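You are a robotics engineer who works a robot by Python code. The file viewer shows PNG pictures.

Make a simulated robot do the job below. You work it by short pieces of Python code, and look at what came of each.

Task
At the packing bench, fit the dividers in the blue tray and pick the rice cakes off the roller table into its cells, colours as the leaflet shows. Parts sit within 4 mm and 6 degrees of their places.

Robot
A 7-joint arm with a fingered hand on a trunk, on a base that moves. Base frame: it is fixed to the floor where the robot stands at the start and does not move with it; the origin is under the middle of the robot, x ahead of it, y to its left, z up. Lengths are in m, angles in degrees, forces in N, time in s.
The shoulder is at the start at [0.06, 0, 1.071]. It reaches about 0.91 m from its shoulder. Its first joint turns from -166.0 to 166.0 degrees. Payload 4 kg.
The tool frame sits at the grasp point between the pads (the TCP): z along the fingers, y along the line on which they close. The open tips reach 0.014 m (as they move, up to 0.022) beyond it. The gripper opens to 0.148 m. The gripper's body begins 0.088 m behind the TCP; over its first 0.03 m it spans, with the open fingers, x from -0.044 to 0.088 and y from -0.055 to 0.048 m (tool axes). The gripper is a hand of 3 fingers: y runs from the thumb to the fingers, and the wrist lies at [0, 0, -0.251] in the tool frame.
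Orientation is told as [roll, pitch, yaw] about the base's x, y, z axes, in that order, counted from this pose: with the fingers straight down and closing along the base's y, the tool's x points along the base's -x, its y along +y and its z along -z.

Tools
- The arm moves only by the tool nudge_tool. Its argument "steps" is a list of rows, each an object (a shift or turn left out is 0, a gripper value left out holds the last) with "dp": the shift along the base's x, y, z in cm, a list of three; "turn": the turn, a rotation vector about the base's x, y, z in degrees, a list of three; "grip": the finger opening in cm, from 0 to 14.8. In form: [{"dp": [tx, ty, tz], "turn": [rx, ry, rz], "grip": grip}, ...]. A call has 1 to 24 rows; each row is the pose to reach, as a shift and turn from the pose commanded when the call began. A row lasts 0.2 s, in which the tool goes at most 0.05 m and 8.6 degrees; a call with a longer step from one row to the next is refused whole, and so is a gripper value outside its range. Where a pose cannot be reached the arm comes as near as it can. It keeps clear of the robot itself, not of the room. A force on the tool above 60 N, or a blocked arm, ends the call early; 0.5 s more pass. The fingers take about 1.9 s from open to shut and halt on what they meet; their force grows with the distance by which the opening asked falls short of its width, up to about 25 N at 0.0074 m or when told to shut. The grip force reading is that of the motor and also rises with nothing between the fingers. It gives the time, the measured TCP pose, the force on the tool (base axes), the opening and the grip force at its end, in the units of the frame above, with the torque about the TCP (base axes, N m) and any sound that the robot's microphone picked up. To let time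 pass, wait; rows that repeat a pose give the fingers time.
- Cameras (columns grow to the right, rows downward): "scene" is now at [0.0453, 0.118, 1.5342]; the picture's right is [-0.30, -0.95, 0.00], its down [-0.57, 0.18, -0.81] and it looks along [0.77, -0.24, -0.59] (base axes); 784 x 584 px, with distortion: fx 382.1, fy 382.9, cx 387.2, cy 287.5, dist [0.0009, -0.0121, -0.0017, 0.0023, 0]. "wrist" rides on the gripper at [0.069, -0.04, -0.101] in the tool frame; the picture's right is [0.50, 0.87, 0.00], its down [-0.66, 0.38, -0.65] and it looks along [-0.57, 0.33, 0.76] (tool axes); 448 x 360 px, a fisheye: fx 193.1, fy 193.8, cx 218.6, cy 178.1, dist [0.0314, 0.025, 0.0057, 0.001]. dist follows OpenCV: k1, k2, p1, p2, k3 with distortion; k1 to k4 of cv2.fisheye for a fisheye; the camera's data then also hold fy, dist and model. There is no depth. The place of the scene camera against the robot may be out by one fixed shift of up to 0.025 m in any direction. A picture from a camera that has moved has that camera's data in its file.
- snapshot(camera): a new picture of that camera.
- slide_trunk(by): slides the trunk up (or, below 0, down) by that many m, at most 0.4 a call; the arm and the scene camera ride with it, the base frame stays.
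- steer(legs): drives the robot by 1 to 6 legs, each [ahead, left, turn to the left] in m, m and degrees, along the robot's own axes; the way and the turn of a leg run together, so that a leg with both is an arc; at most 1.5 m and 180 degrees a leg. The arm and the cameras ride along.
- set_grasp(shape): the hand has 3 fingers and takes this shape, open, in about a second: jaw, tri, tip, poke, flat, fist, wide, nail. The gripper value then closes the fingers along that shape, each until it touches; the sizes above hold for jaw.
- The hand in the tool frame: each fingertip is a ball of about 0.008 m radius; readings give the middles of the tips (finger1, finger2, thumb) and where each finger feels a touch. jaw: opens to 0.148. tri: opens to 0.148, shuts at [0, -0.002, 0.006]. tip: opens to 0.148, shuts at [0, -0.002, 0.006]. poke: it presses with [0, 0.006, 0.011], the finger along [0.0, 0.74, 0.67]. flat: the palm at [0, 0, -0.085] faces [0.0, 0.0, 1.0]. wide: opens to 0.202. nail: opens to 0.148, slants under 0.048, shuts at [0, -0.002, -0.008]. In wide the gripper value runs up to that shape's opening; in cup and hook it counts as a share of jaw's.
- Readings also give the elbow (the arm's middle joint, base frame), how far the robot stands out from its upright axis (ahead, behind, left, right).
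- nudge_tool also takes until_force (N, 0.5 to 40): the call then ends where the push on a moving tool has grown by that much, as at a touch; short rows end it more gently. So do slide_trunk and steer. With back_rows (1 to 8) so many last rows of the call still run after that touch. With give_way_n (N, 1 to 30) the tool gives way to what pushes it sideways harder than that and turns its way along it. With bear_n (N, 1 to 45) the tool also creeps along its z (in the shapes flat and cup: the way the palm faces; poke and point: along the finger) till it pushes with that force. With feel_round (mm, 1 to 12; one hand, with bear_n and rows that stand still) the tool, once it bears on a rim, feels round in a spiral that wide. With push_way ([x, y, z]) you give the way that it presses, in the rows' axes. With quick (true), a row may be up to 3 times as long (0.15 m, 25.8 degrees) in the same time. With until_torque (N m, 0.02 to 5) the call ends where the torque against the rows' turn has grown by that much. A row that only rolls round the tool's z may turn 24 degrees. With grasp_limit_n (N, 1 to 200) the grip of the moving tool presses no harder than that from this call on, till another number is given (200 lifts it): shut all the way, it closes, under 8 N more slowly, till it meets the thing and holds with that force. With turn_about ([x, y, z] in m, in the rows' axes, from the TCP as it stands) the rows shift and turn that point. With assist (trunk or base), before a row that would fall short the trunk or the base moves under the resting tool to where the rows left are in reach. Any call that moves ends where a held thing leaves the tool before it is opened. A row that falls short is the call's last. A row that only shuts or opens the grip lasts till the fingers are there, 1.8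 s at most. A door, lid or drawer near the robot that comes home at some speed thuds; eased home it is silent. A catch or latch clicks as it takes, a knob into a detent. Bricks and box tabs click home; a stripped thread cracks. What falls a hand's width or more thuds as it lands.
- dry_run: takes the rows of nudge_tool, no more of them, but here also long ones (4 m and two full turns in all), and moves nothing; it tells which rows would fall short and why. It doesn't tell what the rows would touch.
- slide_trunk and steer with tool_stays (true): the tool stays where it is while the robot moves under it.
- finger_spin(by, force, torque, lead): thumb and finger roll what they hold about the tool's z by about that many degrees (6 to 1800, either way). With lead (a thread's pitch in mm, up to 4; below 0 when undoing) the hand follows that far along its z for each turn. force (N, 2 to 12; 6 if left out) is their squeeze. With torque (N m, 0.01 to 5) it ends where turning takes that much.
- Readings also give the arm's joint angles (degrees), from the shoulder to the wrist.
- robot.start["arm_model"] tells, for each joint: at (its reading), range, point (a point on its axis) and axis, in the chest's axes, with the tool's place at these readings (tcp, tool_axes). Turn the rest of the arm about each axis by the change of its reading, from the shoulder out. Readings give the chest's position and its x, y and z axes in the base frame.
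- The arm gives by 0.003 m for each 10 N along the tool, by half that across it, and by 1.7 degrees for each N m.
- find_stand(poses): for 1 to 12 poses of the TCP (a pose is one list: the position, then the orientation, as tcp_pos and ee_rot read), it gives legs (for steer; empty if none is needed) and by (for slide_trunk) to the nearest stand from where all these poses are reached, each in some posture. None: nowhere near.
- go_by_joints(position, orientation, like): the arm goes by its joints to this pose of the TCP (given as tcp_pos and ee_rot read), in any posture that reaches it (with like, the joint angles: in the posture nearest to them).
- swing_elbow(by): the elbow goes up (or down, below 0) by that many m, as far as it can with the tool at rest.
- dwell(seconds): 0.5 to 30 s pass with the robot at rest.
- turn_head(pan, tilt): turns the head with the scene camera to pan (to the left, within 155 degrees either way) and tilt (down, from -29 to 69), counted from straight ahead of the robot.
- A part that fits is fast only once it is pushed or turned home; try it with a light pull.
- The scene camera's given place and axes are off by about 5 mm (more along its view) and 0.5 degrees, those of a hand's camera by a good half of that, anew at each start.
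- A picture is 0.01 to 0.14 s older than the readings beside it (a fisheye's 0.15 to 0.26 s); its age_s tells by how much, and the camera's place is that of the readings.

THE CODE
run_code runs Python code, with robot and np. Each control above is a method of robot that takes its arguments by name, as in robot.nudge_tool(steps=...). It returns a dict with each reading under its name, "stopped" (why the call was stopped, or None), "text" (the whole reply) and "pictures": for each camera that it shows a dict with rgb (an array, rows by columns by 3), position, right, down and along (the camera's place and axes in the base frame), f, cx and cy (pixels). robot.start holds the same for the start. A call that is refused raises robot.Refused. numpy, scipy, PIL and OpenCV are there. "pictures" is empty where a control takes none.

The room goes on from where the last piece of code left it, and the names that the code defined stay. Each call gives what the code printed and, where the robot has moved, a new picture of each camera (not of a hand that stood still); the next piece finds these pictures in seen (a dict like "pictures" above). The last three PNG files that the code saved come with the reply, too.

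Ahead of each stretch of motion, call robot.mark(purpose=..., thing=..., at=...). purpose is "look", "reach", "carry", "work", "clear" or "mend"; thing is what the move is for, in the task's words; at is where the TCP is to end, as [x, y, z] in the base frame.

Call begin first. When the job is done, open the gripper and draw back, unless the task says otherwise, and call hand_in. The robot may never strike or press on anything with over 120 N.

Request:
begin()

```text
The code runs in /workdir/runs/start0.
time_s: 0.0
tcp_pos: [0.2824, -0.1959, 1.1588]
ee_rot: [0.1, 0.0, 0.0]
force: [-0.3, 0.8, 0.3]
torque: [0.02, -0.03, 0.03]
width: 0.1479
grip_force: 0.0
shape: jaw
fingertips: [[0.0714, 0.0411, 0.0055], [-0.071, 0.0413, 0.0056], [0.0001, -0.0814, 0.0065]]
joint angles: [-21.7, -19.2, -48.0, 107.2, -14.2, 86.0, -113.7]
elbow: [-0.0121, -0.0557, 1.3972]
trunk travel left (down, up): [-0.506, 0.084]
robot x, y, heading: [0.0029, 0.001, -0.1]
stands out: [0.366, 0.285, 0.316, 0.287]
chest position: [-0.001, -0.0004, 1.0704]
chest axes: [[1.0, 0.0, 0.0], [0.0, 1.0, 0.0], [0.0, 0.0, 1.0]]
head pan, tilt: [-17.4, 36.3]
at 0 s; pictures: scene, wrist
```

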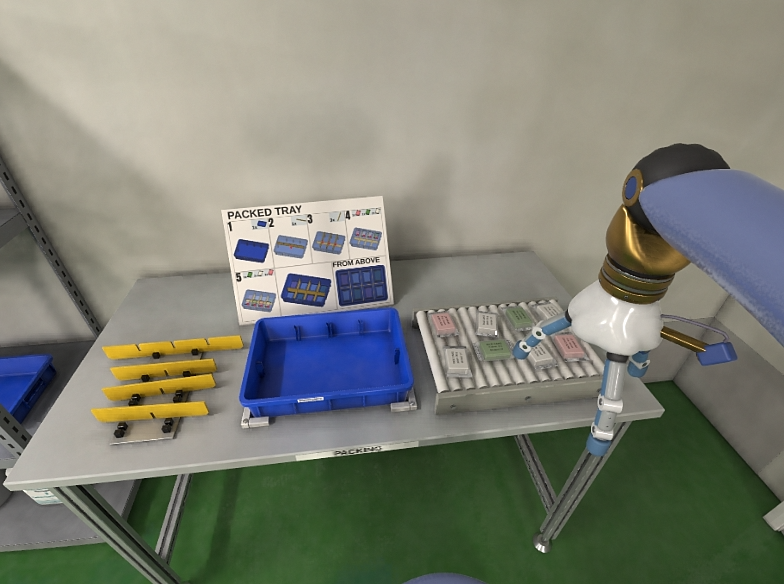

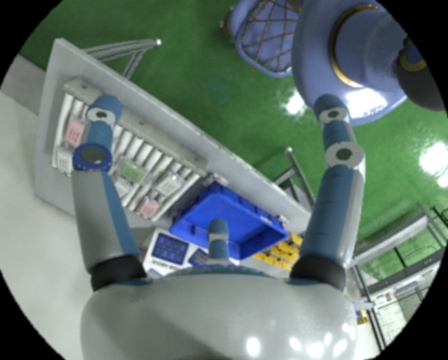

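```python
import numpy as np, cv2
from PIL import Image
s=robot.start
print(s.keys())
for k,p in s['pictures'].items():
    print(k,{a:(b if a!='rgb' else b.shape) for a,b in p.items()})
print(s['arm_model'])
print(s['text'])
def crop(p,x0,y0,x1,y1,sc,name):
    im=Image.fromarray(p['rgb']).crop((x0,y0,x1,y1)).resize((int((x1-x0)*sc),int((y1-y0)*sc)),Image.BICUBIC); im.save(name)
p0=s['pictures']['scene']
crop(p0,210,185,410,335,6,'a.png')
crop(p0,80,290,430,460,4,'b.png')
crop(p0,400,280,640,430,5,'c.png')
```

```text
dict_keys(['stopped', 'text', 'time_s', 'tcp_pos', 'ee_rot', 'force', 'torque', 'width', 'grip_force', 'shape', 'fingertips', 'joint angles', 'elbow', 'trunk travel left (down, up)', 'robot x, y, heading', 'stands out', 'chest position', 'chest axes', 'head pan, tilt', 'pictures', 'arm_model'])
scene {'position': array([0.0453, 0.118 , 1.5342]), 'right': array([-0.299 , -0.9543,  0.    ]), 'down': array([-0.5654,  0.1771, -0.8056]), 'along': array([ 0.7687, -0.2408, -0.5925]), 'f': 382.1, 'cx': 387.2, 'cy': 287.5, 'fy': 382.9, 'dist': array([ 0.0009, -0.0121, -0.0017,  0.0023,  0.    ]), 'model': 'radial', 'age_s': 0.031, 'rgb': (584, 784, 3)}
wrist {'position': array([ 0.2151, -0.2359,  1.2597]), 'right': array([-0.4999,  0.8661, -0.0017]), 'down': array([0.6541, 0.3788, 0.6548]), 'along': array([ 0.5677,  0.3262, -0.7558]), 'f': 193.1, 'cx': 218.6, 'cy': 178.1, 'fy': 193.8, 'dist': array([0.0314, 0.025 , 0.0057, 0.001 ]), 'model': 'fisheye', 'age_s': 0.227, 'rgb': (360, 448, 3)}
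{'at': [-21.71, -19.18, -48.02, 107.19, -14.17, 86.03, -113.67], 'range': [[-164.0, 164.0], [-84.0, 118.0], [-147.0, 147.0], [2.0, 147.0], [-164.0, 164.0], [-115.0, 115.0], [-172.0, 172.0]], 'point': [[0.06, 0.0, -0.1617], [0.06, 0.0, 0.0002], [0.0292, -0.0123, 0.0956], [-0.0112, -0.0576, 0.3261], [0.082, -0.1082, 0.3543], [0.2829, -0.1964, 0.339], [0.2829, -0.1964, 0.269]], 'axis': [[0.0, 0.0, -1.0], [-0.3699, 0.9291, 0.0], [-0.3052, -0.1215, 0.9445], [0.405, 0.8811, 0.2442], [0.9136, -0.4007, -0.0693], [0.4016, 0.9158, 0.0001], [0.0, 0.0001, -1.0]], 'slides': [False, False, False, False, False, False, False], 'tcp': [0.2829, -0.1963, 0.0883], 'tool_axes': [[-1.0, 0.0001, 0.0], [0.0001, 1.0, 0.0001], [0.0, 0.0001, -1.0]]}
time_s: 0.0
tcp_pos: [0.2824, -0.1959, 1.1588]
ee_rot: [0.1, 0.0, 0.0]
force: [-0.3, 0.8, 0.3]
torque: [0.02, -0.03, 0.03]
width: 0.1479
grip_force: 0.0
shape: jaw
fingertips: [[0.0714, 0.0411, 0.0055], [-0.071, 0.0413, 0.0056], [0.0001, -0.0814, 0.0065]]
joint angles: [-21.7, -19.2, -48.0, 107.2, -14.2, 86.0, -113.7]
elbow: [-0.0121, -0.0557, 1.3972]
trunk travel left (down, up): [-0.506, 0.084]
robot x, y, heading: [0.0029, 0.001, -0.1]
stands out: [0.366, 0.285, 0.316, 0.287]
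chest position: [-0.001, -0.0004, 1.0704]
chest axes: [[1.0, 0.0, 0.0], [0.0, 1.0, 0.0], [0.0, 0.0, 1.0]]
head pan, tilt: [-17.4, 36.3]
at 0 s; pictures: a.png, b.png, c.png
```

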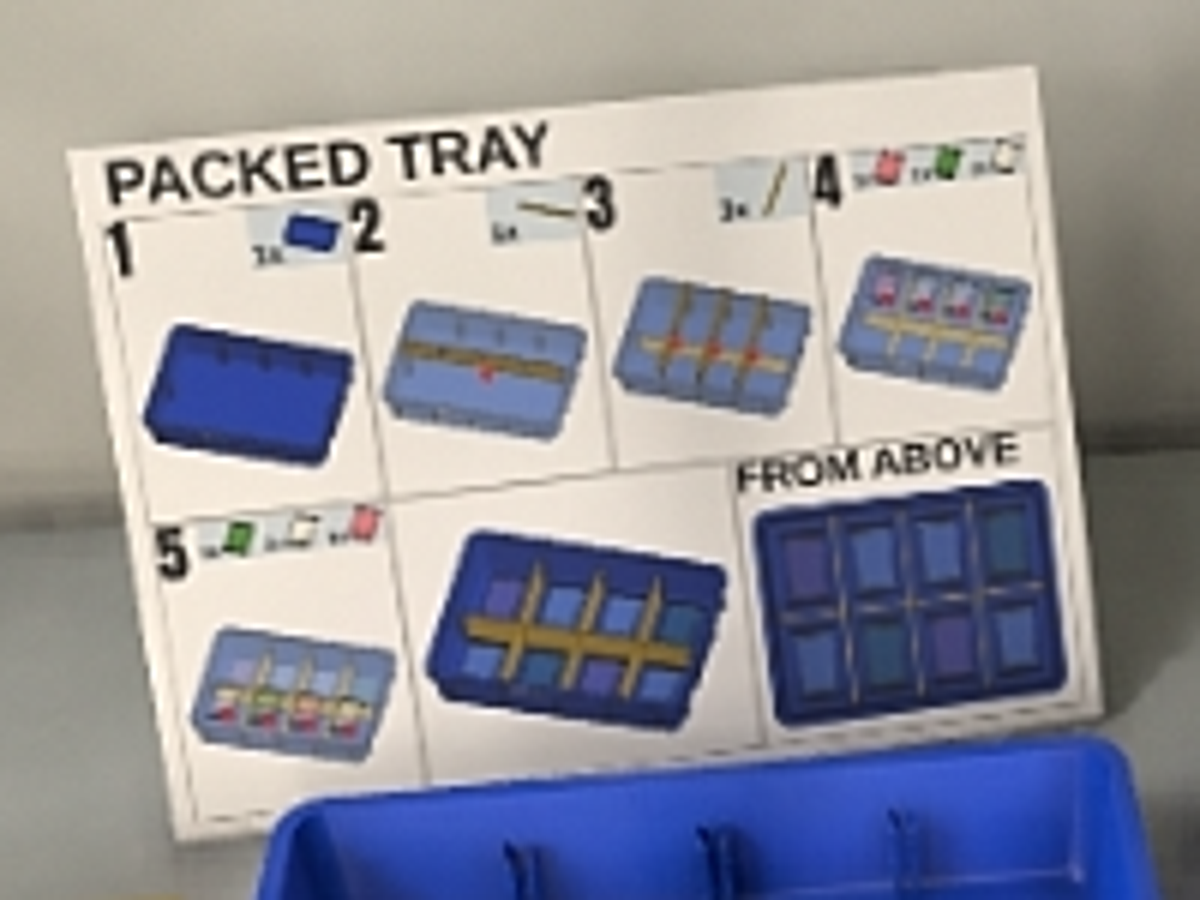

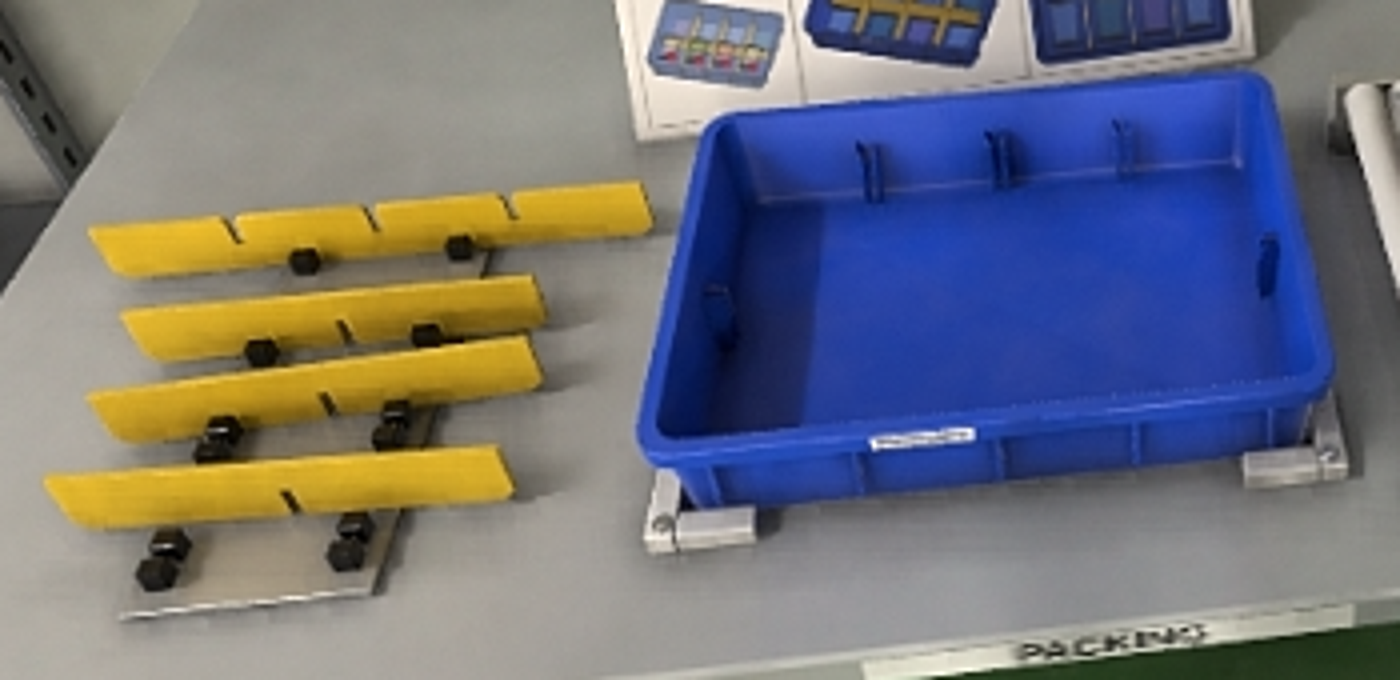

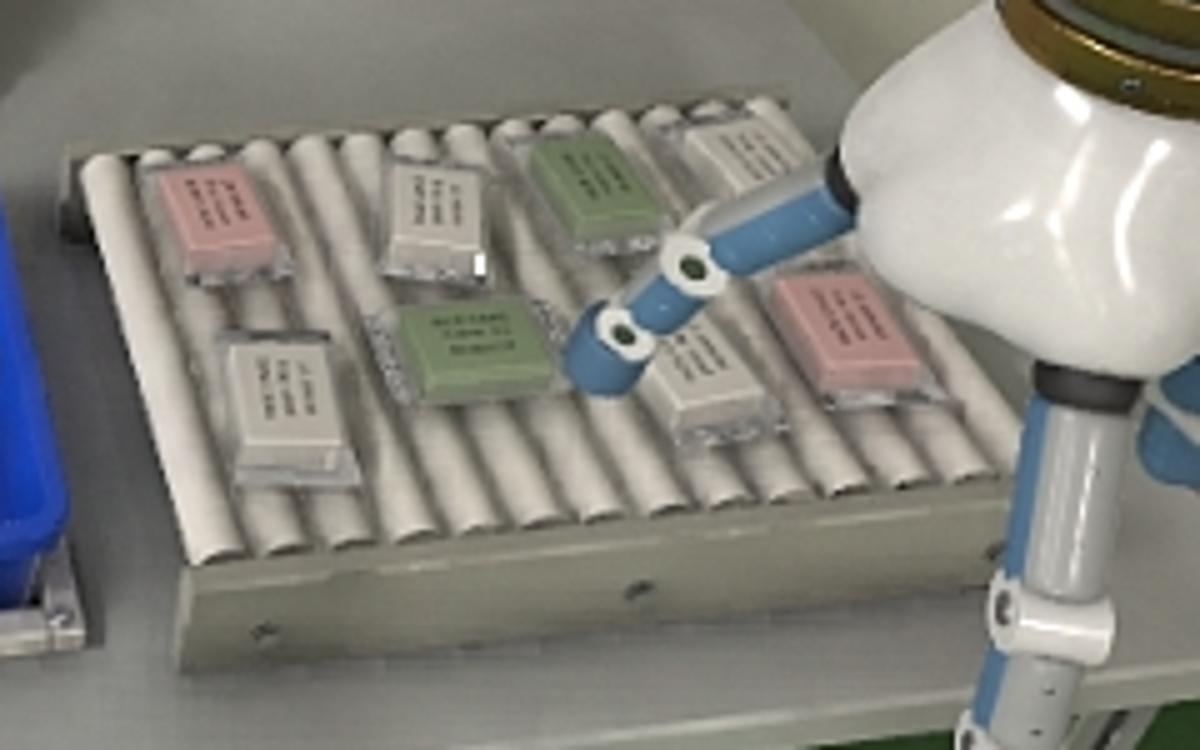

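```python
from scipy.spatial.transform import Rotation as Rot
from scipy.optimize import least_squares
def Kof(p): return np.array([[p['f'],0,p['cx']],[0,p['fy'],p['cy']],[0,0,1.]])
def Rof(p):
    M=np.array([p['right'],p['down'],p['along']],float); u,_,vt=np.linalg.svd(M); return u@vt
def ray(p,uv):
    uv=np.array(uv,float).reshape(-1,1,2)
    if p['model']=='fisheye':
        x=(uv[:,0,0]-p['cx'])/p['f']; y=(uv[:,0,1]-p['cy'])/p['fy']; td=np.hypot(x,y); t=td.copy(); k=p['dist']
        for _ in range(20):
            f=t*(1+k[0]*t**2+k[1]*t**4+k[2]*t**6+k[3]*t**8)-td
            t-=f/(1+3*k[0]*t**2+5*k[1]*t**4+7*k[2]*t**6+9*k[3]*t**8)
        d=np.stack([np.sin(t)*x/np.maximum(td,1e-9),np.sin(t)*y/np.maximum(td,1e-9),np.cos(t)],1)
    else:
        n=cv2.undistortPoints(uv,Kof(p),np.array(p['dist'],float)).reshape(-1,2); d=np.c_[n,np.ones(len(n))]
    d=d@Rof(p); d/=np.linalg.norm(d,axis=1)[:,None]
    return d
def proj(p,X):
    X=np.array(X,float).reshape(-1,3); c=(X-p['position'])@Rof(p).T
    if p['model']=='fisheye':
        r=np.hypot(c[:,0],c[:,1]); t=np.arctan2(r,c[:,2]); k=p['dist']
        td=t*(1+k[0]*t**2+k[1]*t**4+k[2]*t**6+k[3]*t**8)
        return np.stack([p['cx']+p['f']*td*c[:,0]/np.maximum(r,1e-12),p['cy']+p['fy']*td*c[:,1]/np.maximum(r,1e-12)],1)
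    k1,k2,p1,p2,k3=p['dist']; x=c[:,0]/c[:,2]; y=c[:,1]/c[:,2]; r2=x*x+y*y; f=1+k1*r2+k2*r2**2+k3*r2**3
    xd=x*f+2*p1*x*y+p2*(r2+2*x*x); yd=y*f+p1*(r2+2*y*y)+2*p2*x*y
    return np.stack([p['cx']+p['f']*xd,p['cy']+p['fy']*yd],1)
def onz(p,uv,z):
    d=ray(p,uv); t=(z-p['position'][2])/d[:,2]; return p['position']+d*t[:,None]
def tri(obs):
    A=np.zeros((3,3));b=np.zeros(3)
    for p,uv in obs:
        d=ray(p,uv)[0]; M=np.eye(3)-np.outer(d,d); A+=M; b+=M@p['position']
    X=np.linalg.solve(A,b)
    return X,[np.round(proj(p,X)[0]-uv,1) for p,uv in obs]
from PIL import ImageDraw
def crop(p,x0,y0,x1,y1,sc,name,pts=None,grid=10,lines=None,gamma=1):
    rgb=p['rgb']
    if gamma!=1: rgb=(255*(rgb/255.)**gamma).astype(np.uint8)
    im=Image.fromarray(rgb).crop((x0,y0,x1,y1)).resize((int((x1-x0)*sc),int((y1-y0)*sc)),Image.BICUBIC)
    d=ImageDraw.Draw(im)
    f=lambda u,v:((u-x0+.5)*sc,(v-y0+.5)*sc)
    if grid:
        for u in range((x0//grid+1)*grid,x1,grid):
            a=f(u,0)[0]; d.line([a,0,a,6],fill=(255,0,0)); d.text((a-8,7),str(u),fill=(255,0,0))
        for v in range((y0//grid+1)*grid,y1,grid):
            a=f(0,v)[1]; d.line([0,a,6,a],fill=(255,0,0)); d.text((8,a-5),str(v),fill=(255,0,0))
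    if pts is not None:
        for u,v in pts:
            a,b=f(u,v); d.line([a-4,b,a+4,b],fill=(255,0,255)); d.line([a,b-4,a,b+4],fill=(255,0,255))
    if lines is not None:
        for L in lines:
            d.line([f(u,v) for u,v in L],fill=(255,0,0))
    im.save(name)
np.set_printoptions(precision=4,suppress=True,linewidth=150)
w0=s['pictures']['wrist']
crop(w0,20,20,240,260,5,'a.png')
crop(w0,130,160,330,290,6,'b.png')
print(onz(p0,[(542,545)],0.0))
```

```text
[[ 0.4026 -0.5671  0.    ]]
at 0 s; pictures: a.png, b.png
```

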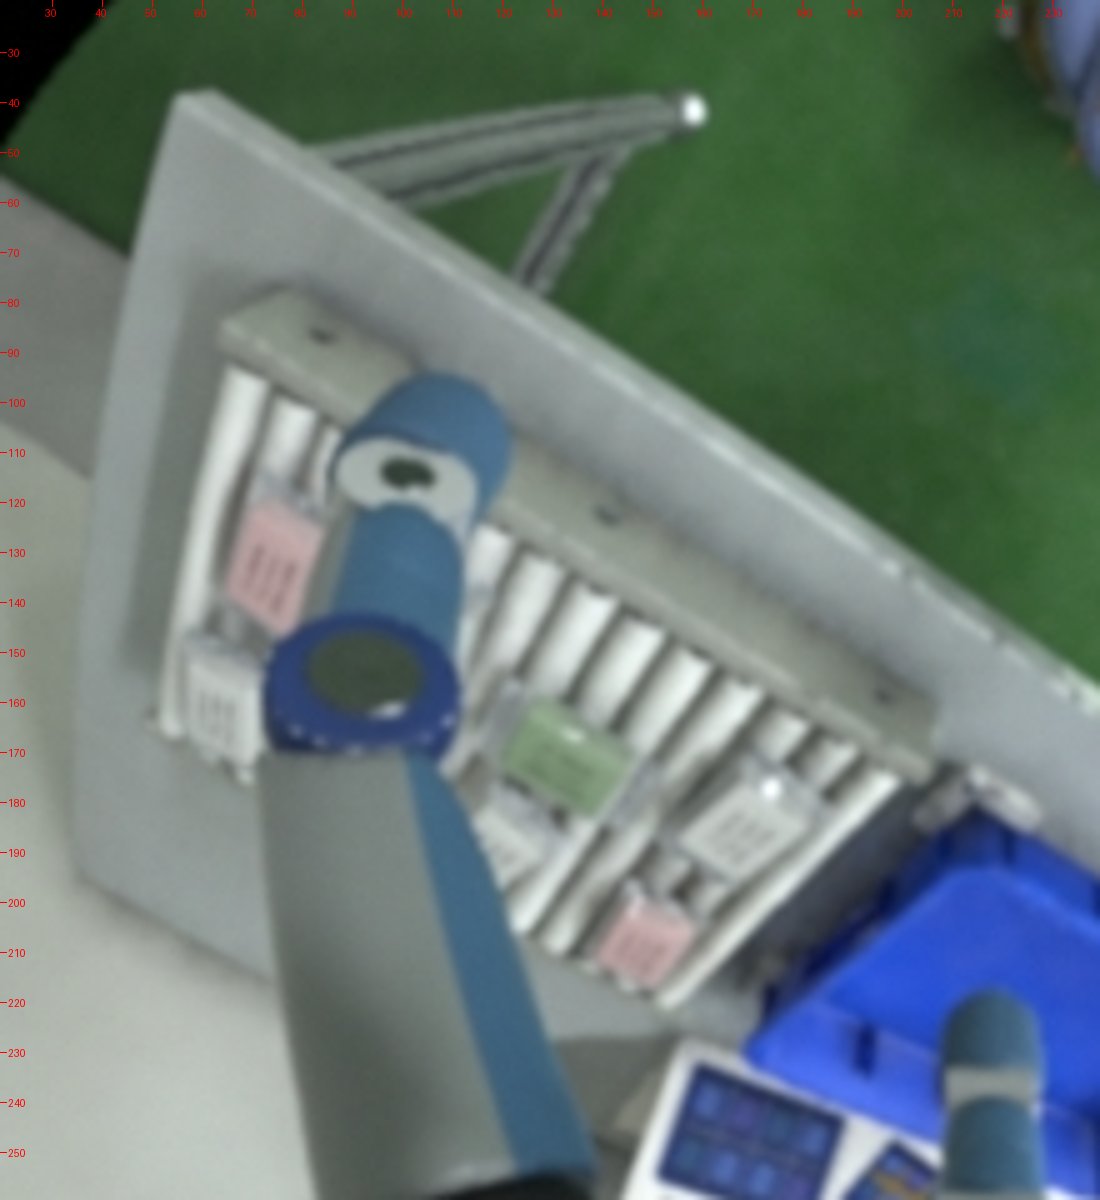

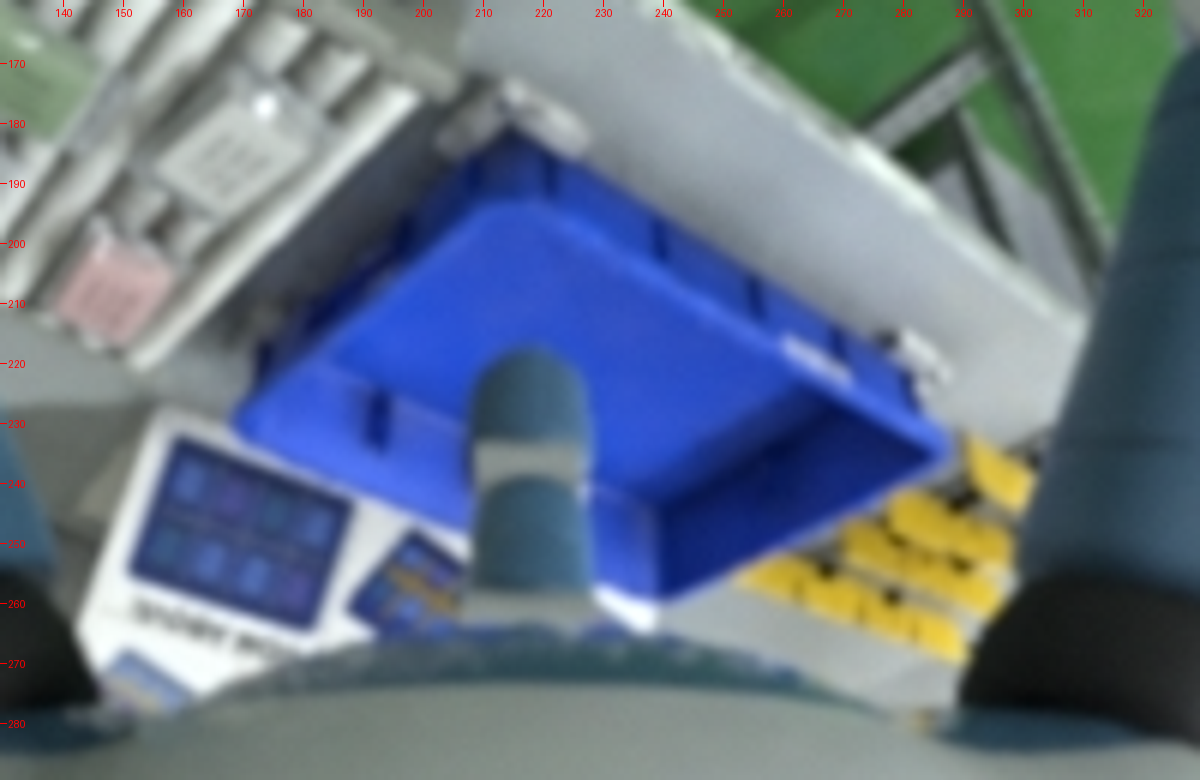

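```python
crop(p0,230,295,430,440,6,'a.png')
crop(p0,400,285,680,430,5,'b.png')
crop(p0,80,320,260,460,7,'c.png')
for n,a,b in [('foot',(542,545),(158,41.5)),('tablecorner',(664,409),(55,39)),('pink',(442.5,322),(148.5,207.5)),('white',(457,358),(168,186)),('green',(495,348),(133,171)),('pink2',(569,345),(74,133)),('label',(310.5,399.5),(265.5,219)),('screw',(527.5,403),(141,122.5)),('screwL',(453,411),(196,158.5))]:
    print(n,tri([(p0,a),(w0,b)]))
```

```text
foot (array([ 0.3902, -0.5321,  0.0742]), [array([-1.3, -1.4]), array([ 0. , -0.9])])
tablecorner (array([ 0.3338, -0.5425,  0.89  ]), [array([-4.1, -2.2]), array([-0.8, -3.7])])
pink (array([ 0.6512, -0.208 ,  0.9334]), [array([-0.1,  1.1]), array([-0.5,  0.7])])
white (array([ 0.5332, -0.1878,  0.9417]), [array([-0., -0.]), array([ 0., -0.])])
green (array([ 0.5307, -0.2753,  0.945 ]), [array([0. , 0.7]), array([-0.4,  0.5])])
pink2 (array([ 0.479 , -0.4159,  0.9634]), [array([ 0. , -0.2]), array([ 0.1, -0.1])])
label (array([0.5468, 0.1204, 0.9097]), [array([-0.1, -0.7]), array([ 0.2, -0.4])])
screw (array([ 0.4309, -0.2991,  0.8898]), [array([-1.3, -3.9]), array([ 1.6, -3.2])])
screwL (array([ 0.4641, -0.1508,  0.8806]), [array([-0.9, -3.9]), array([ 1.5, -2.8])])
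at 0 s; pictures: a.png, b.png, c.png
```

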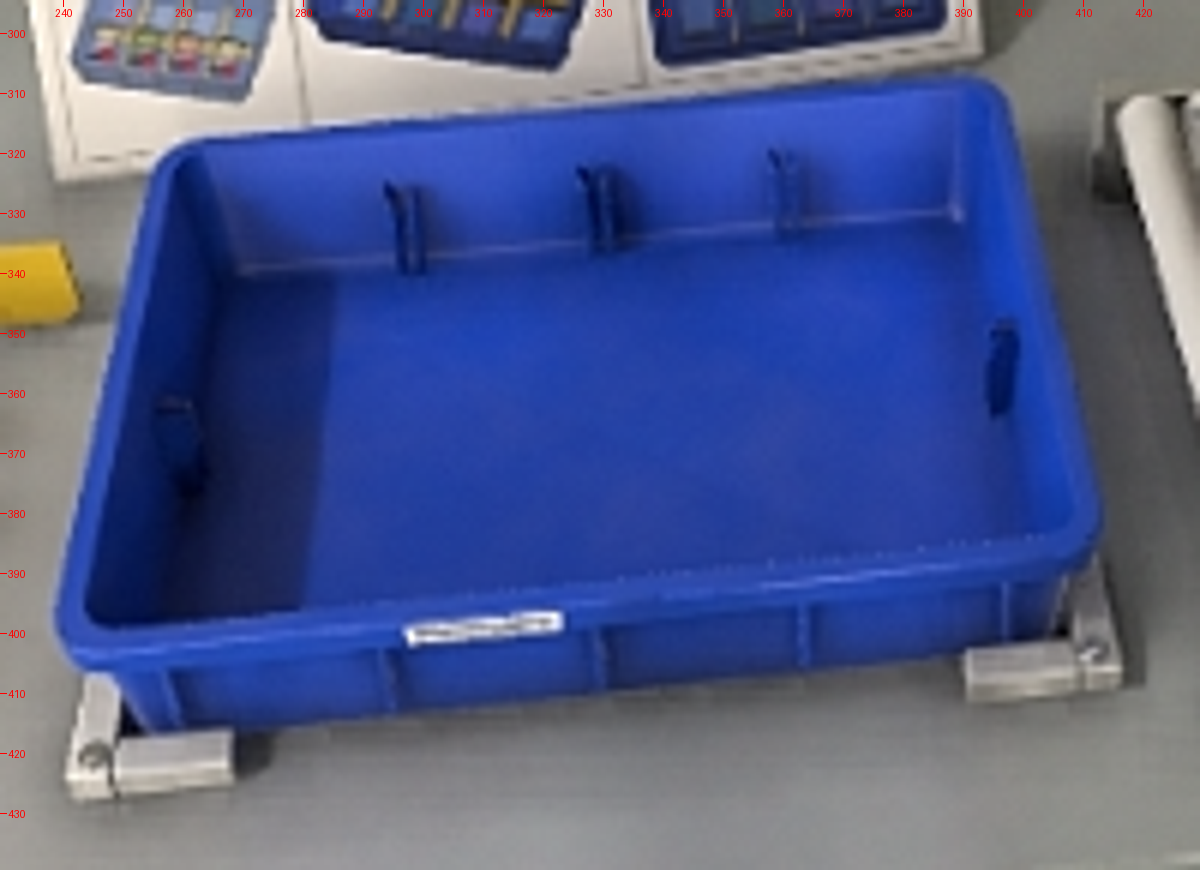

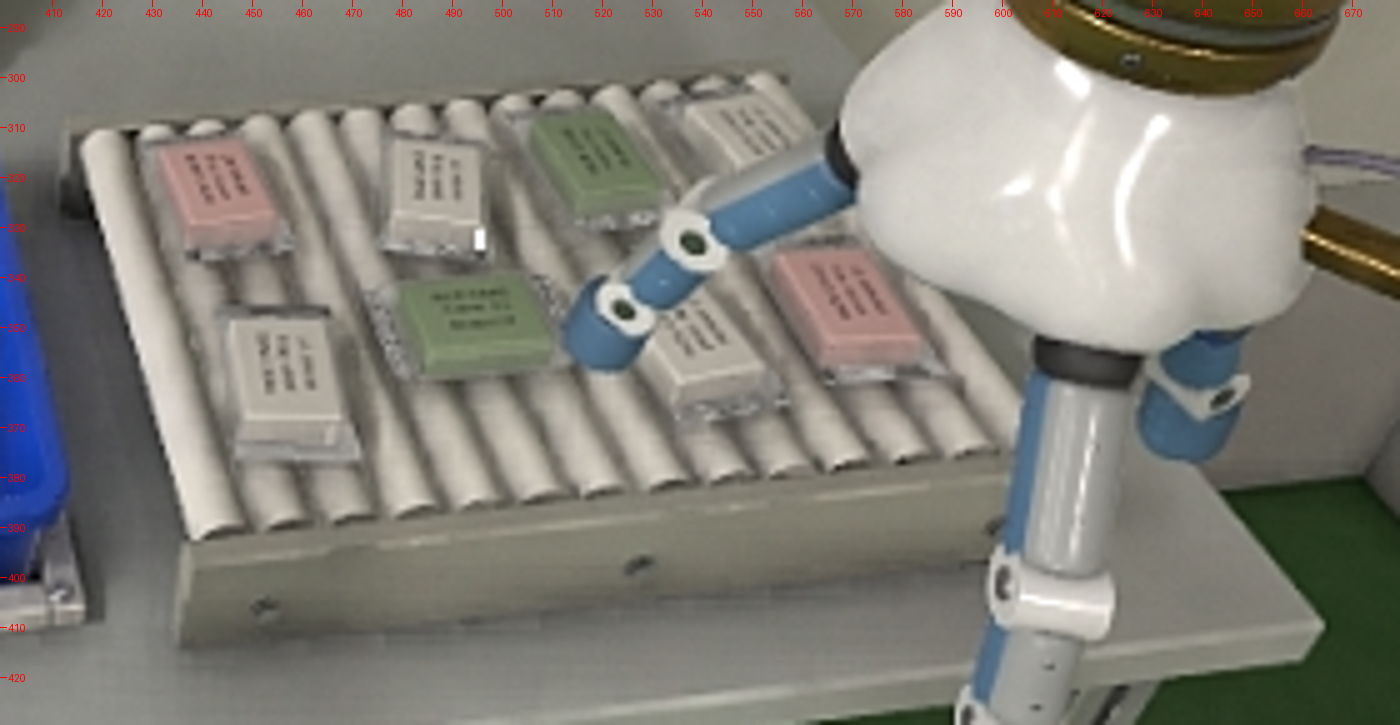

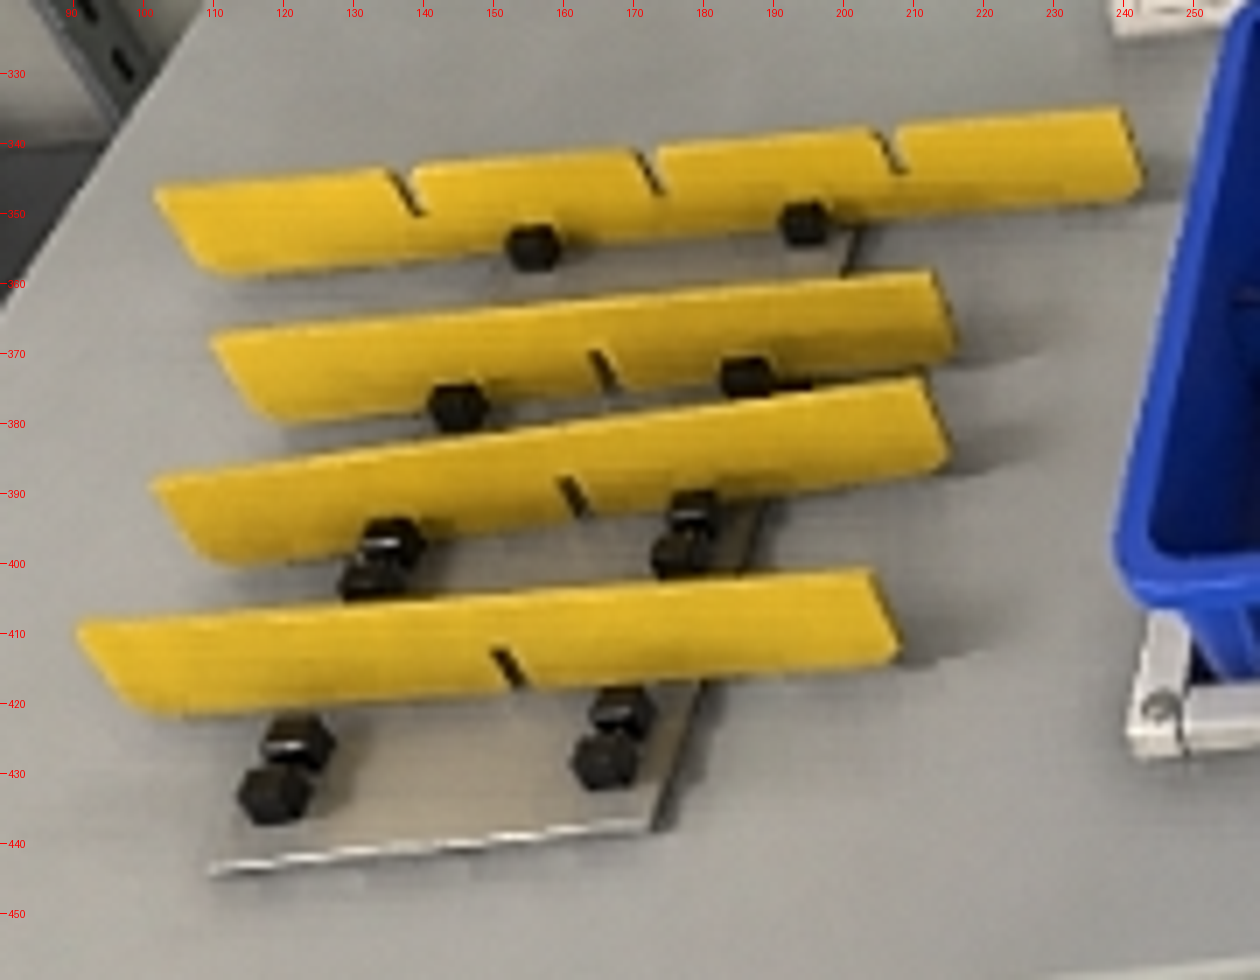

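```python
zt=0.855
print('table front',onz(p0,[(5,483),(664,409)],zt))
print('tray rim',onz(p0,[(243,399),(257,318),(395,309),(411,384)],zt+0.075))
print('long top',onz(p0,[(101.5,346.5),(239.5,335)],zt+0.05),'bot',onz(p0,[(109,359),(243.5,348)],zt+0.005))
for a,b in [((109.5,368),(212.5,358.5)),((101,388.5),(211,373.5)),((90.5,409),(203.5,401))]:
    print(onz(p0,[a,b],zt+.05))
def Rtool(rot):
    return Rot.from_euler('xyz',rot,degrees=True).as_matrix()@np.diag([-1,1,-1.])
R=Rtool(s['ee_rot']); tips=np.array(s['tcp_pos'])+np.array(s['fingertips'])@R.T
print(tips)
crop(p0,490,250,760,470,5,'a.png',pts=proj(p0,np.r_[tips,[w0['position']]]))
```

```text
table front [[ 0.5655  0.6767  0.855 ]
 [ 0.3426 -0.5821  0.855 ]]
tray rim [[ 0.5682  0.244   0.93  ]
 [ 0.8046  0.2094  0.93  ]
 [ 0.7377 -0.1192  0.93  ]
 [ 0.5066 -0.076   0.93  ]]
long top [[0.8388 0.5623 0.905 ]
 [0.7847 0.2554 0.905 ]] bot [[0.8432 0.5651 0.86  ]
 [0.7864 0.256  0.86  ]]
[[0.7599 0.5274 0.905 ]
 [0.7236 0.3132 0.905 ]]
[[0.7027 0.5301 0.905 ]
 [0.6787 0.3141 0.905 ]]
[[0.6523 0.5365 0.905 ]
 [0.608  0.3246 0.905 ]]
[[ 0.211  -0.1548  1.1534]
 [ 0.3534 -0.1546  1.1533]
 [ 0.2823 -0.2773  1.1522]]
at 0 s; pictures: a.png
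```

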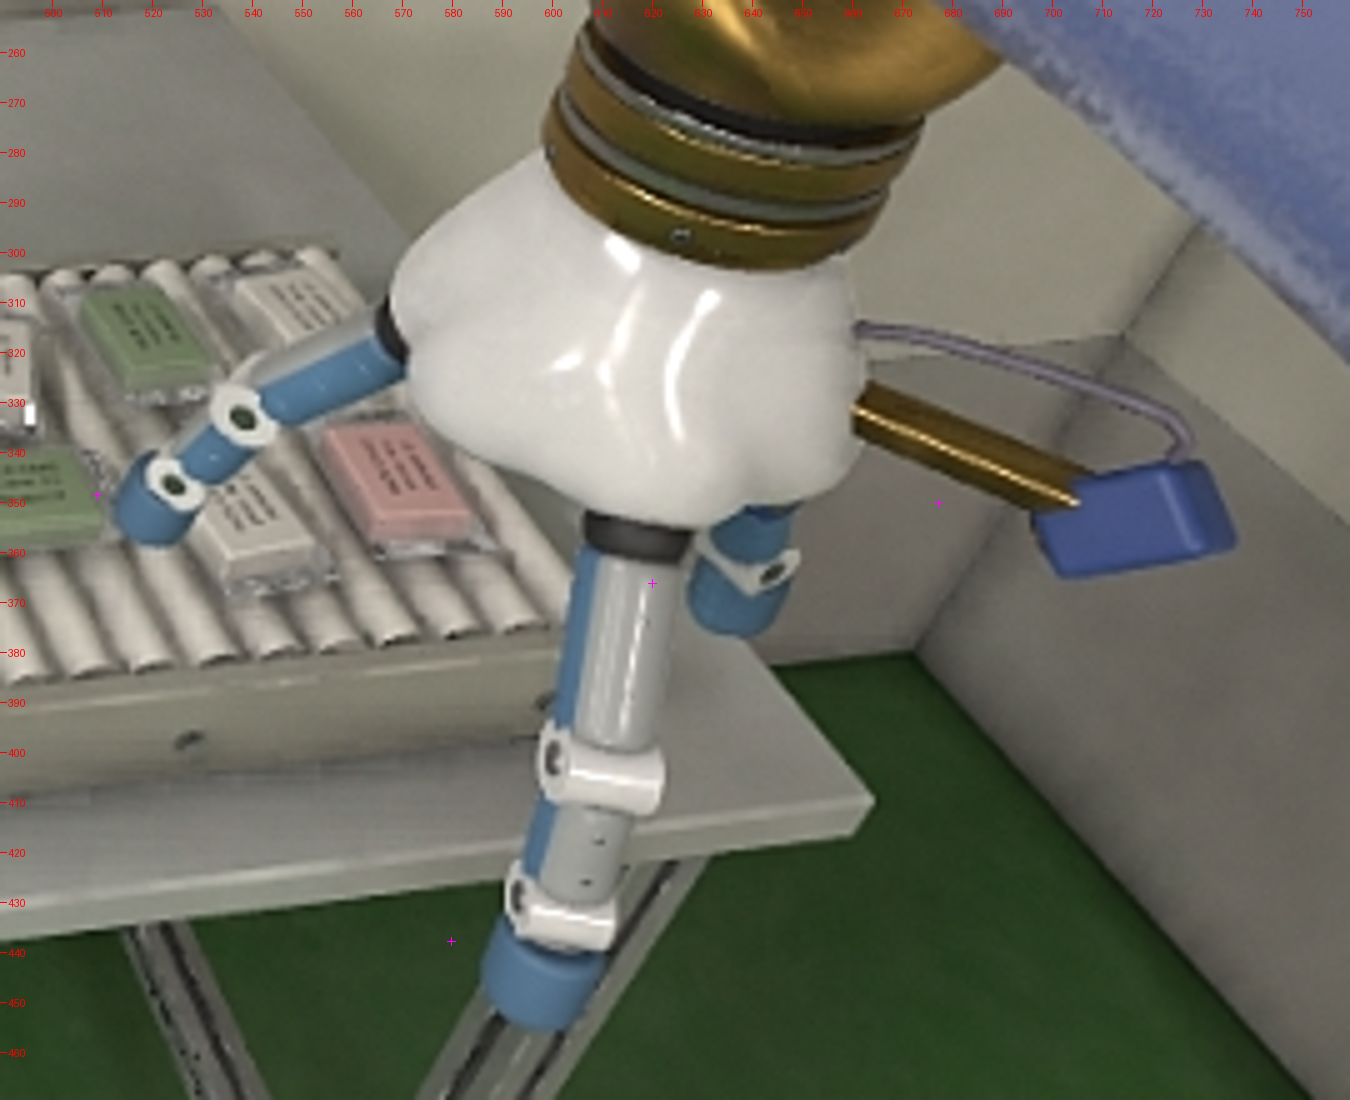

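```python
LOG=[]  # (name, reading, pictures)
def keep(name,r,pics=None):
    LOG.append((name,r,pics if pics is not None else r.get('pictures')))
def brief(r):
    for k in ['stopped','time_s','tcp_pos','ee_rot','force','torque','width','grip_force','fingertips','joint angles','elbow','robot x, y, heading','chest position','head pan, tilt']:
        if k in r: print(k,':',r[k])
    known=set(s.keys())
    for k in r:
        if k not in known: print('+',k,':',r[k])
keep('start',s)
robot.mark(purpose='reach',thing='long divider',at=[0.81,0.42,0.90])
r=robot.steer(legs=[[0.182,0.355,-10]])
print(r['text'])
r=robot.turn_head(pan=-8,tilt=50)
print(r['text']); print(r['pictures'].keys())
```

```text
time_s: 2.7
tcp_pos: [0.4589, 0.0945, 1.1586]
ee_rot: [0.1, 0.0, -10.0]
force: [-0.6, 0.1, 0.2]
torque: [-0.05, -0.04, 0.0]
width: 0.1479
grip_force: 0.0
shape: jaw
fingertips: [[0.0714, 0.0411, 0.0055], [-0.071, 0.0413, 0.0056], [0.0001, -0.0814, 0.0065]]
joint angles: [-21.7, -19.2, -48.0, 107.2, -14.2, 86.0, -113.7]
elbow: [0.1951, 0.2823, 1.3997]
trunk travel left (down, up): [-0.506, 0.084]
robot x, y, heading: [0.2162, 0.3384, -10.1]
stands out: [0.366, 0.347, 0.317, 0.324]
chest position: [0.215, 0.3367, 1.0714]
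chest axes: [[0.9844, -0.1758, 0.0], [0.1758, 0.9844, -0.0002], [0.0001, 0.0002, 1.0]]
head pan, tilt: [-17.4, 36.3]
time_s: 3.9
tcp_pos: [0.459, 0.0937, 1.1591]
ee_rot: [0.1, 0.0, -10.0]
force: [-0.4, -0.4, 0.2]
torque: [0.03, -0.01, 0.03]
width: 0.1479
grip_force: 0.1
shape: jaw
fingertips: [[0.0714, 0.0411, 0.0055], [-0.071, 0.0413, 0.0056], [0.0001, -0.0814, 0.0065]]
joint angles: [-21.7, -19.2, -48.0, 107.2, -14.2, 86.0, -113.7]
elbow: [0.1951, 0.2823, 1.3997]
trunk travel left (down, up): [-0.506, 0.084]
robot x, y, heading: [0.2159, 0.338, -10.1]
stands out: [0.366, 0.348, 0.326, 0.324]
chest position: [0.2145, 0.3369, 1.0711]
chest axes: [[0.9845, -0.1756, 0.0], [0.1756, 0.9845, 0.0], [0.0, 0.0, 1.0]]
head pan, tilt: [-8.1, 49.9]
dict_keys([])
at 4 s; pictures: scene, wrist
```

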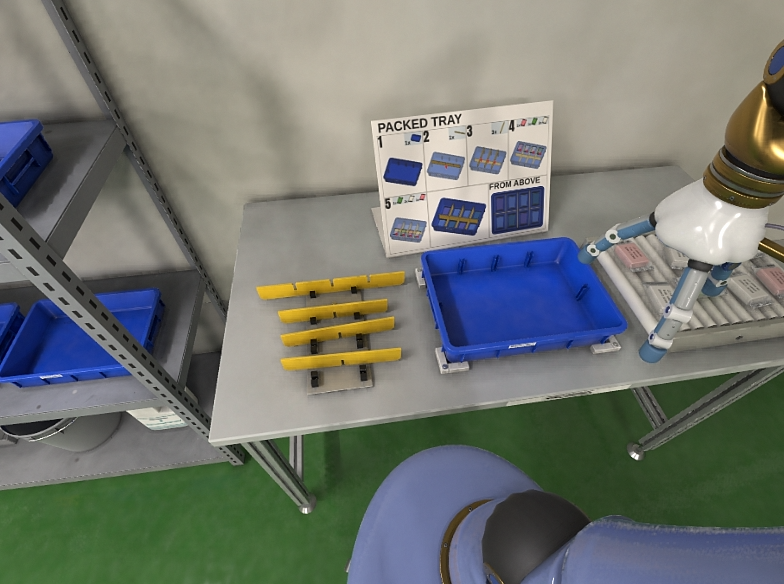

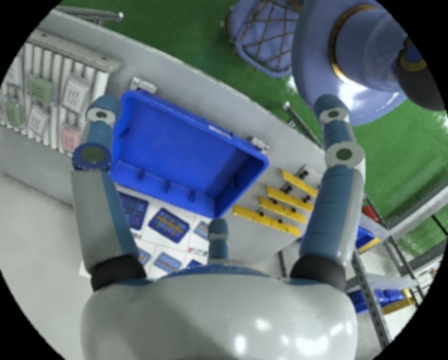

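```python
keep('stand1',r,dict(seen)); r1=r
p1=seen['scene']; w1=seen['wrist']
for p in (p1,w1): print({a:b for a,b in p.items() if a!='rgb'})
crop(p1,245,260,425,410,7,'a.png')
crop(p1,405,225,645,385,5.5,'b.png')
crop(p1,365,95,565,265,6,'c.png')
```

```text
{'position': array([0.2729, 0.4658, 1.5096]), 'right': array([-0.3122, -0.95  ,  0.    ]), 'down': array([-0.7271,  0.239 , -0.6435]), 'along': array([ 0.6114, -0.2009, -0.7654]), 'f': 382.1, 'cx': 387.2, 'cy': 287.5, 'fy': 382.9, 'dist': array([ 0.0009, -0.0121, -0.0017,  0.0023,  0.    ]), 'model': 'radial', 'age_s': 0.034}
{'position': array([0.3856, 0.0669, 1.2592]), 'right': array([-0.3408,  0.9401,  0.0007]), 'down': array([0.7121, 0.2576, 0.6531]), 'along': array([ 0.6138,  0.223 , -0.7573]), 'f': 193.1, 'cx': 218.6, 'cy': 178.1, 'fy': 193.8, 'dist': array([0.0314, 0.025 , 0.0057, 0.001 ]), 'model': 'fisheye', 'age_s': 0.197}
at 4 s; pictures: a.png, b.png, c.png
```

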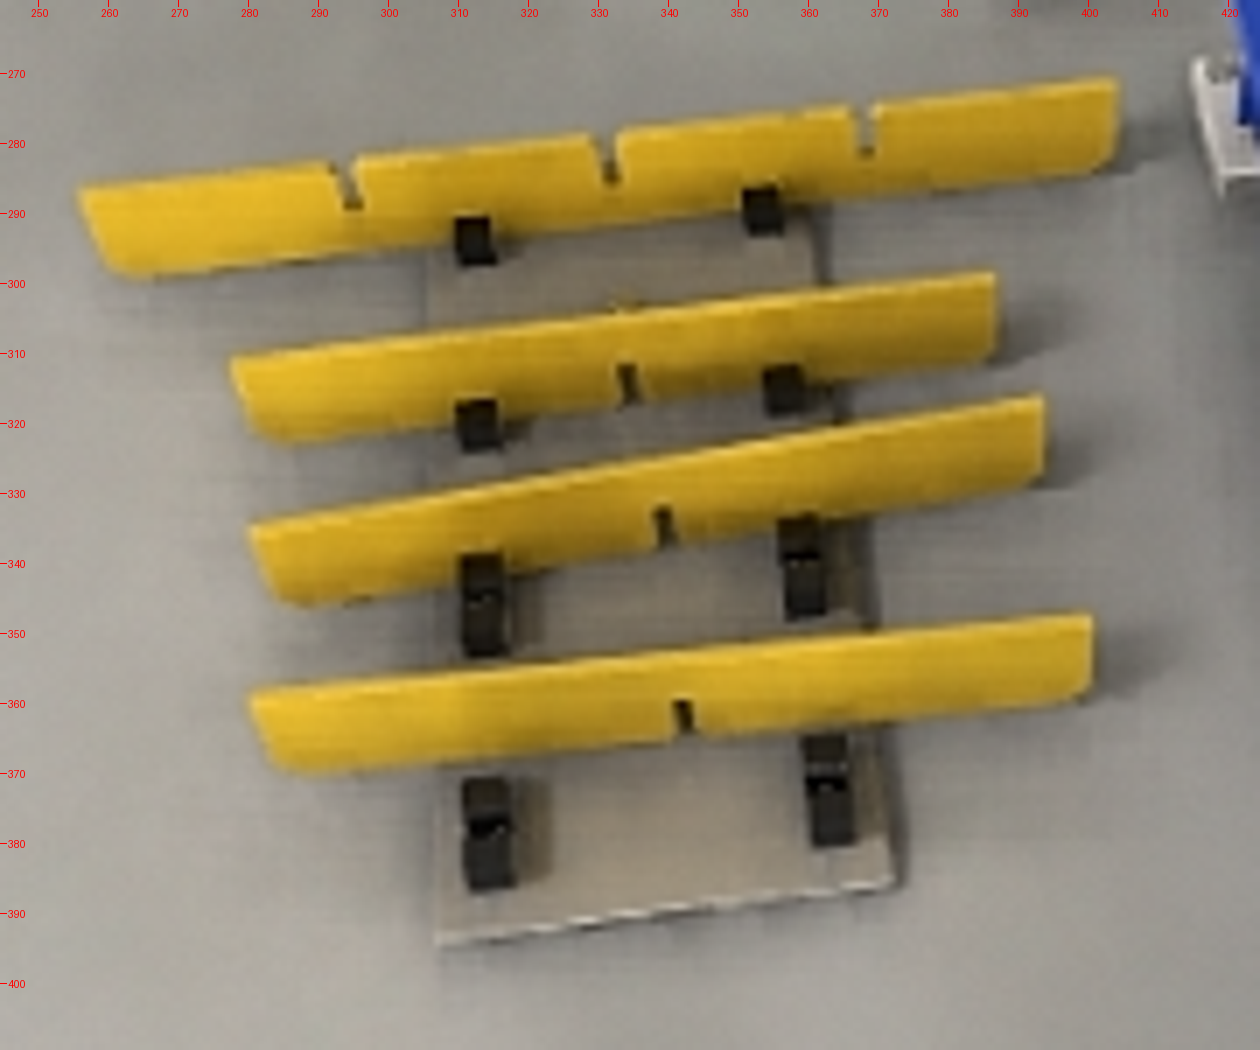

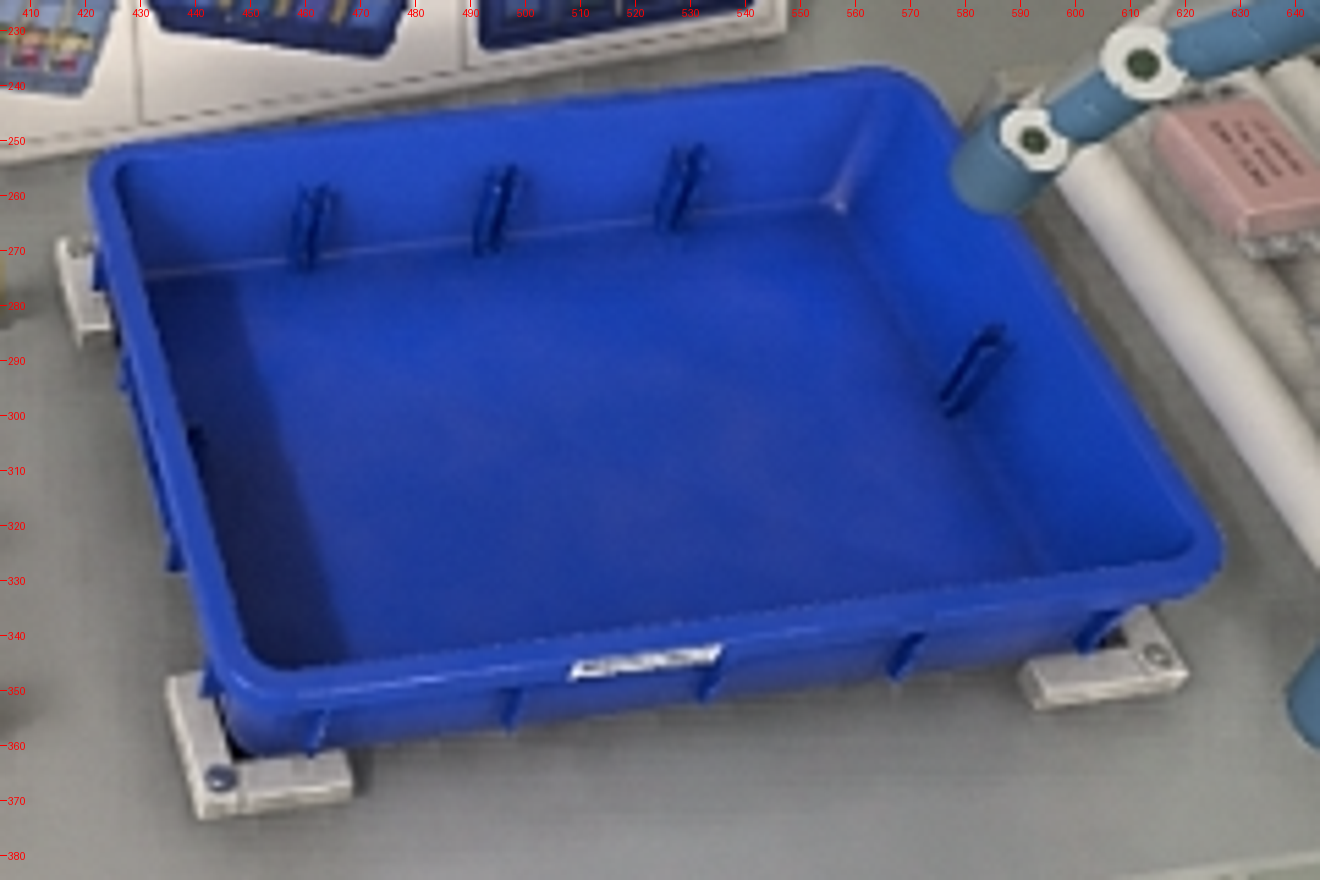

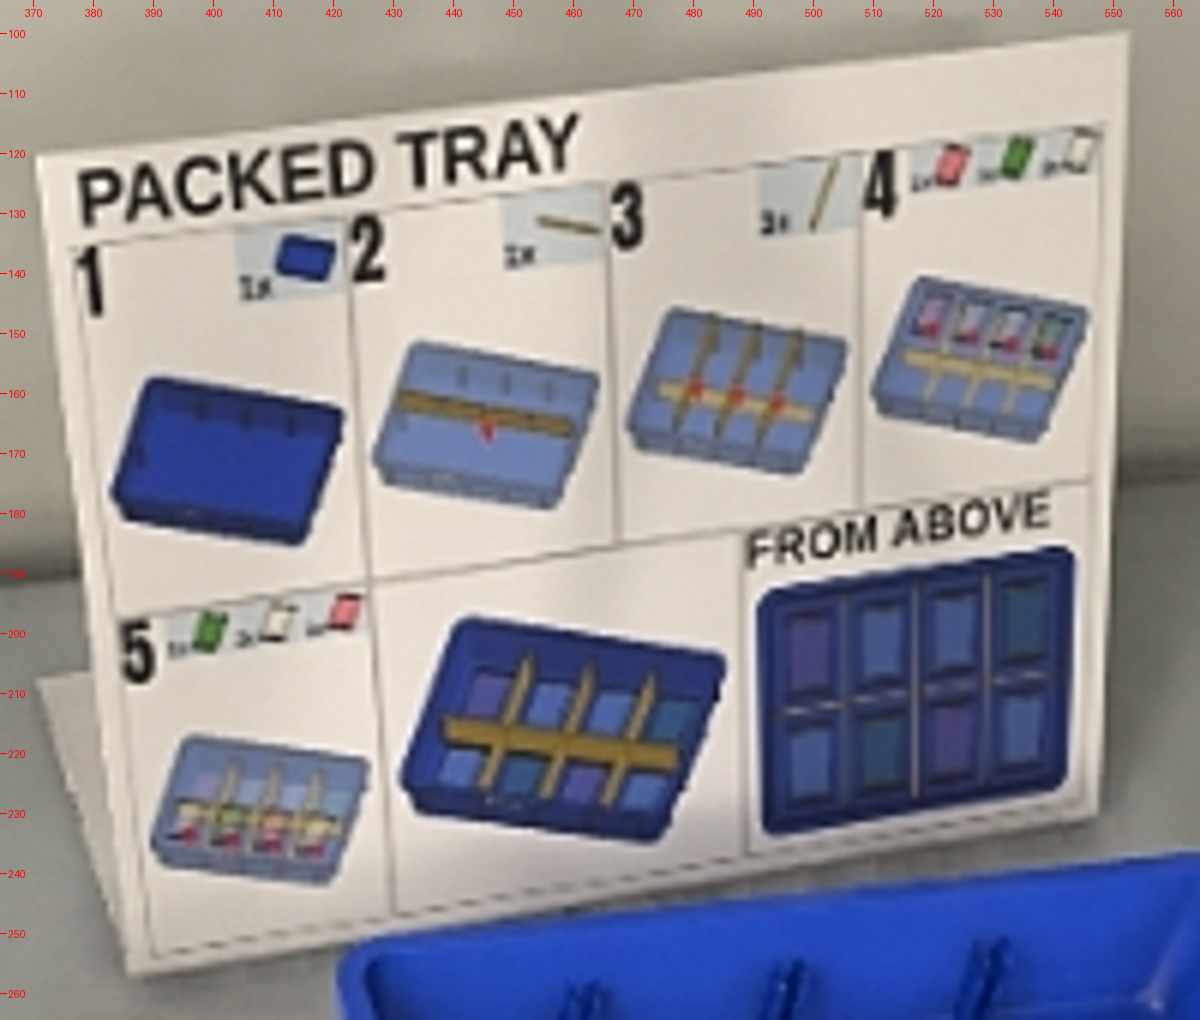

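```python
crop(w1,100,65,280,235,6.5,'a.png')
crop(w1,220,140,330,250,9,'b.png')
def tipsW(r): return np.array(r['tcp_pos'])+np.array(r['fingertips'])@Rtool(r['ee_rot']).T
crop(p1,560,200,784,380,6,'c.png',pts=proj(p1,tipsW(r1)))
```

```text
at 4 s; pictures: a.png, b.png, c.png
```

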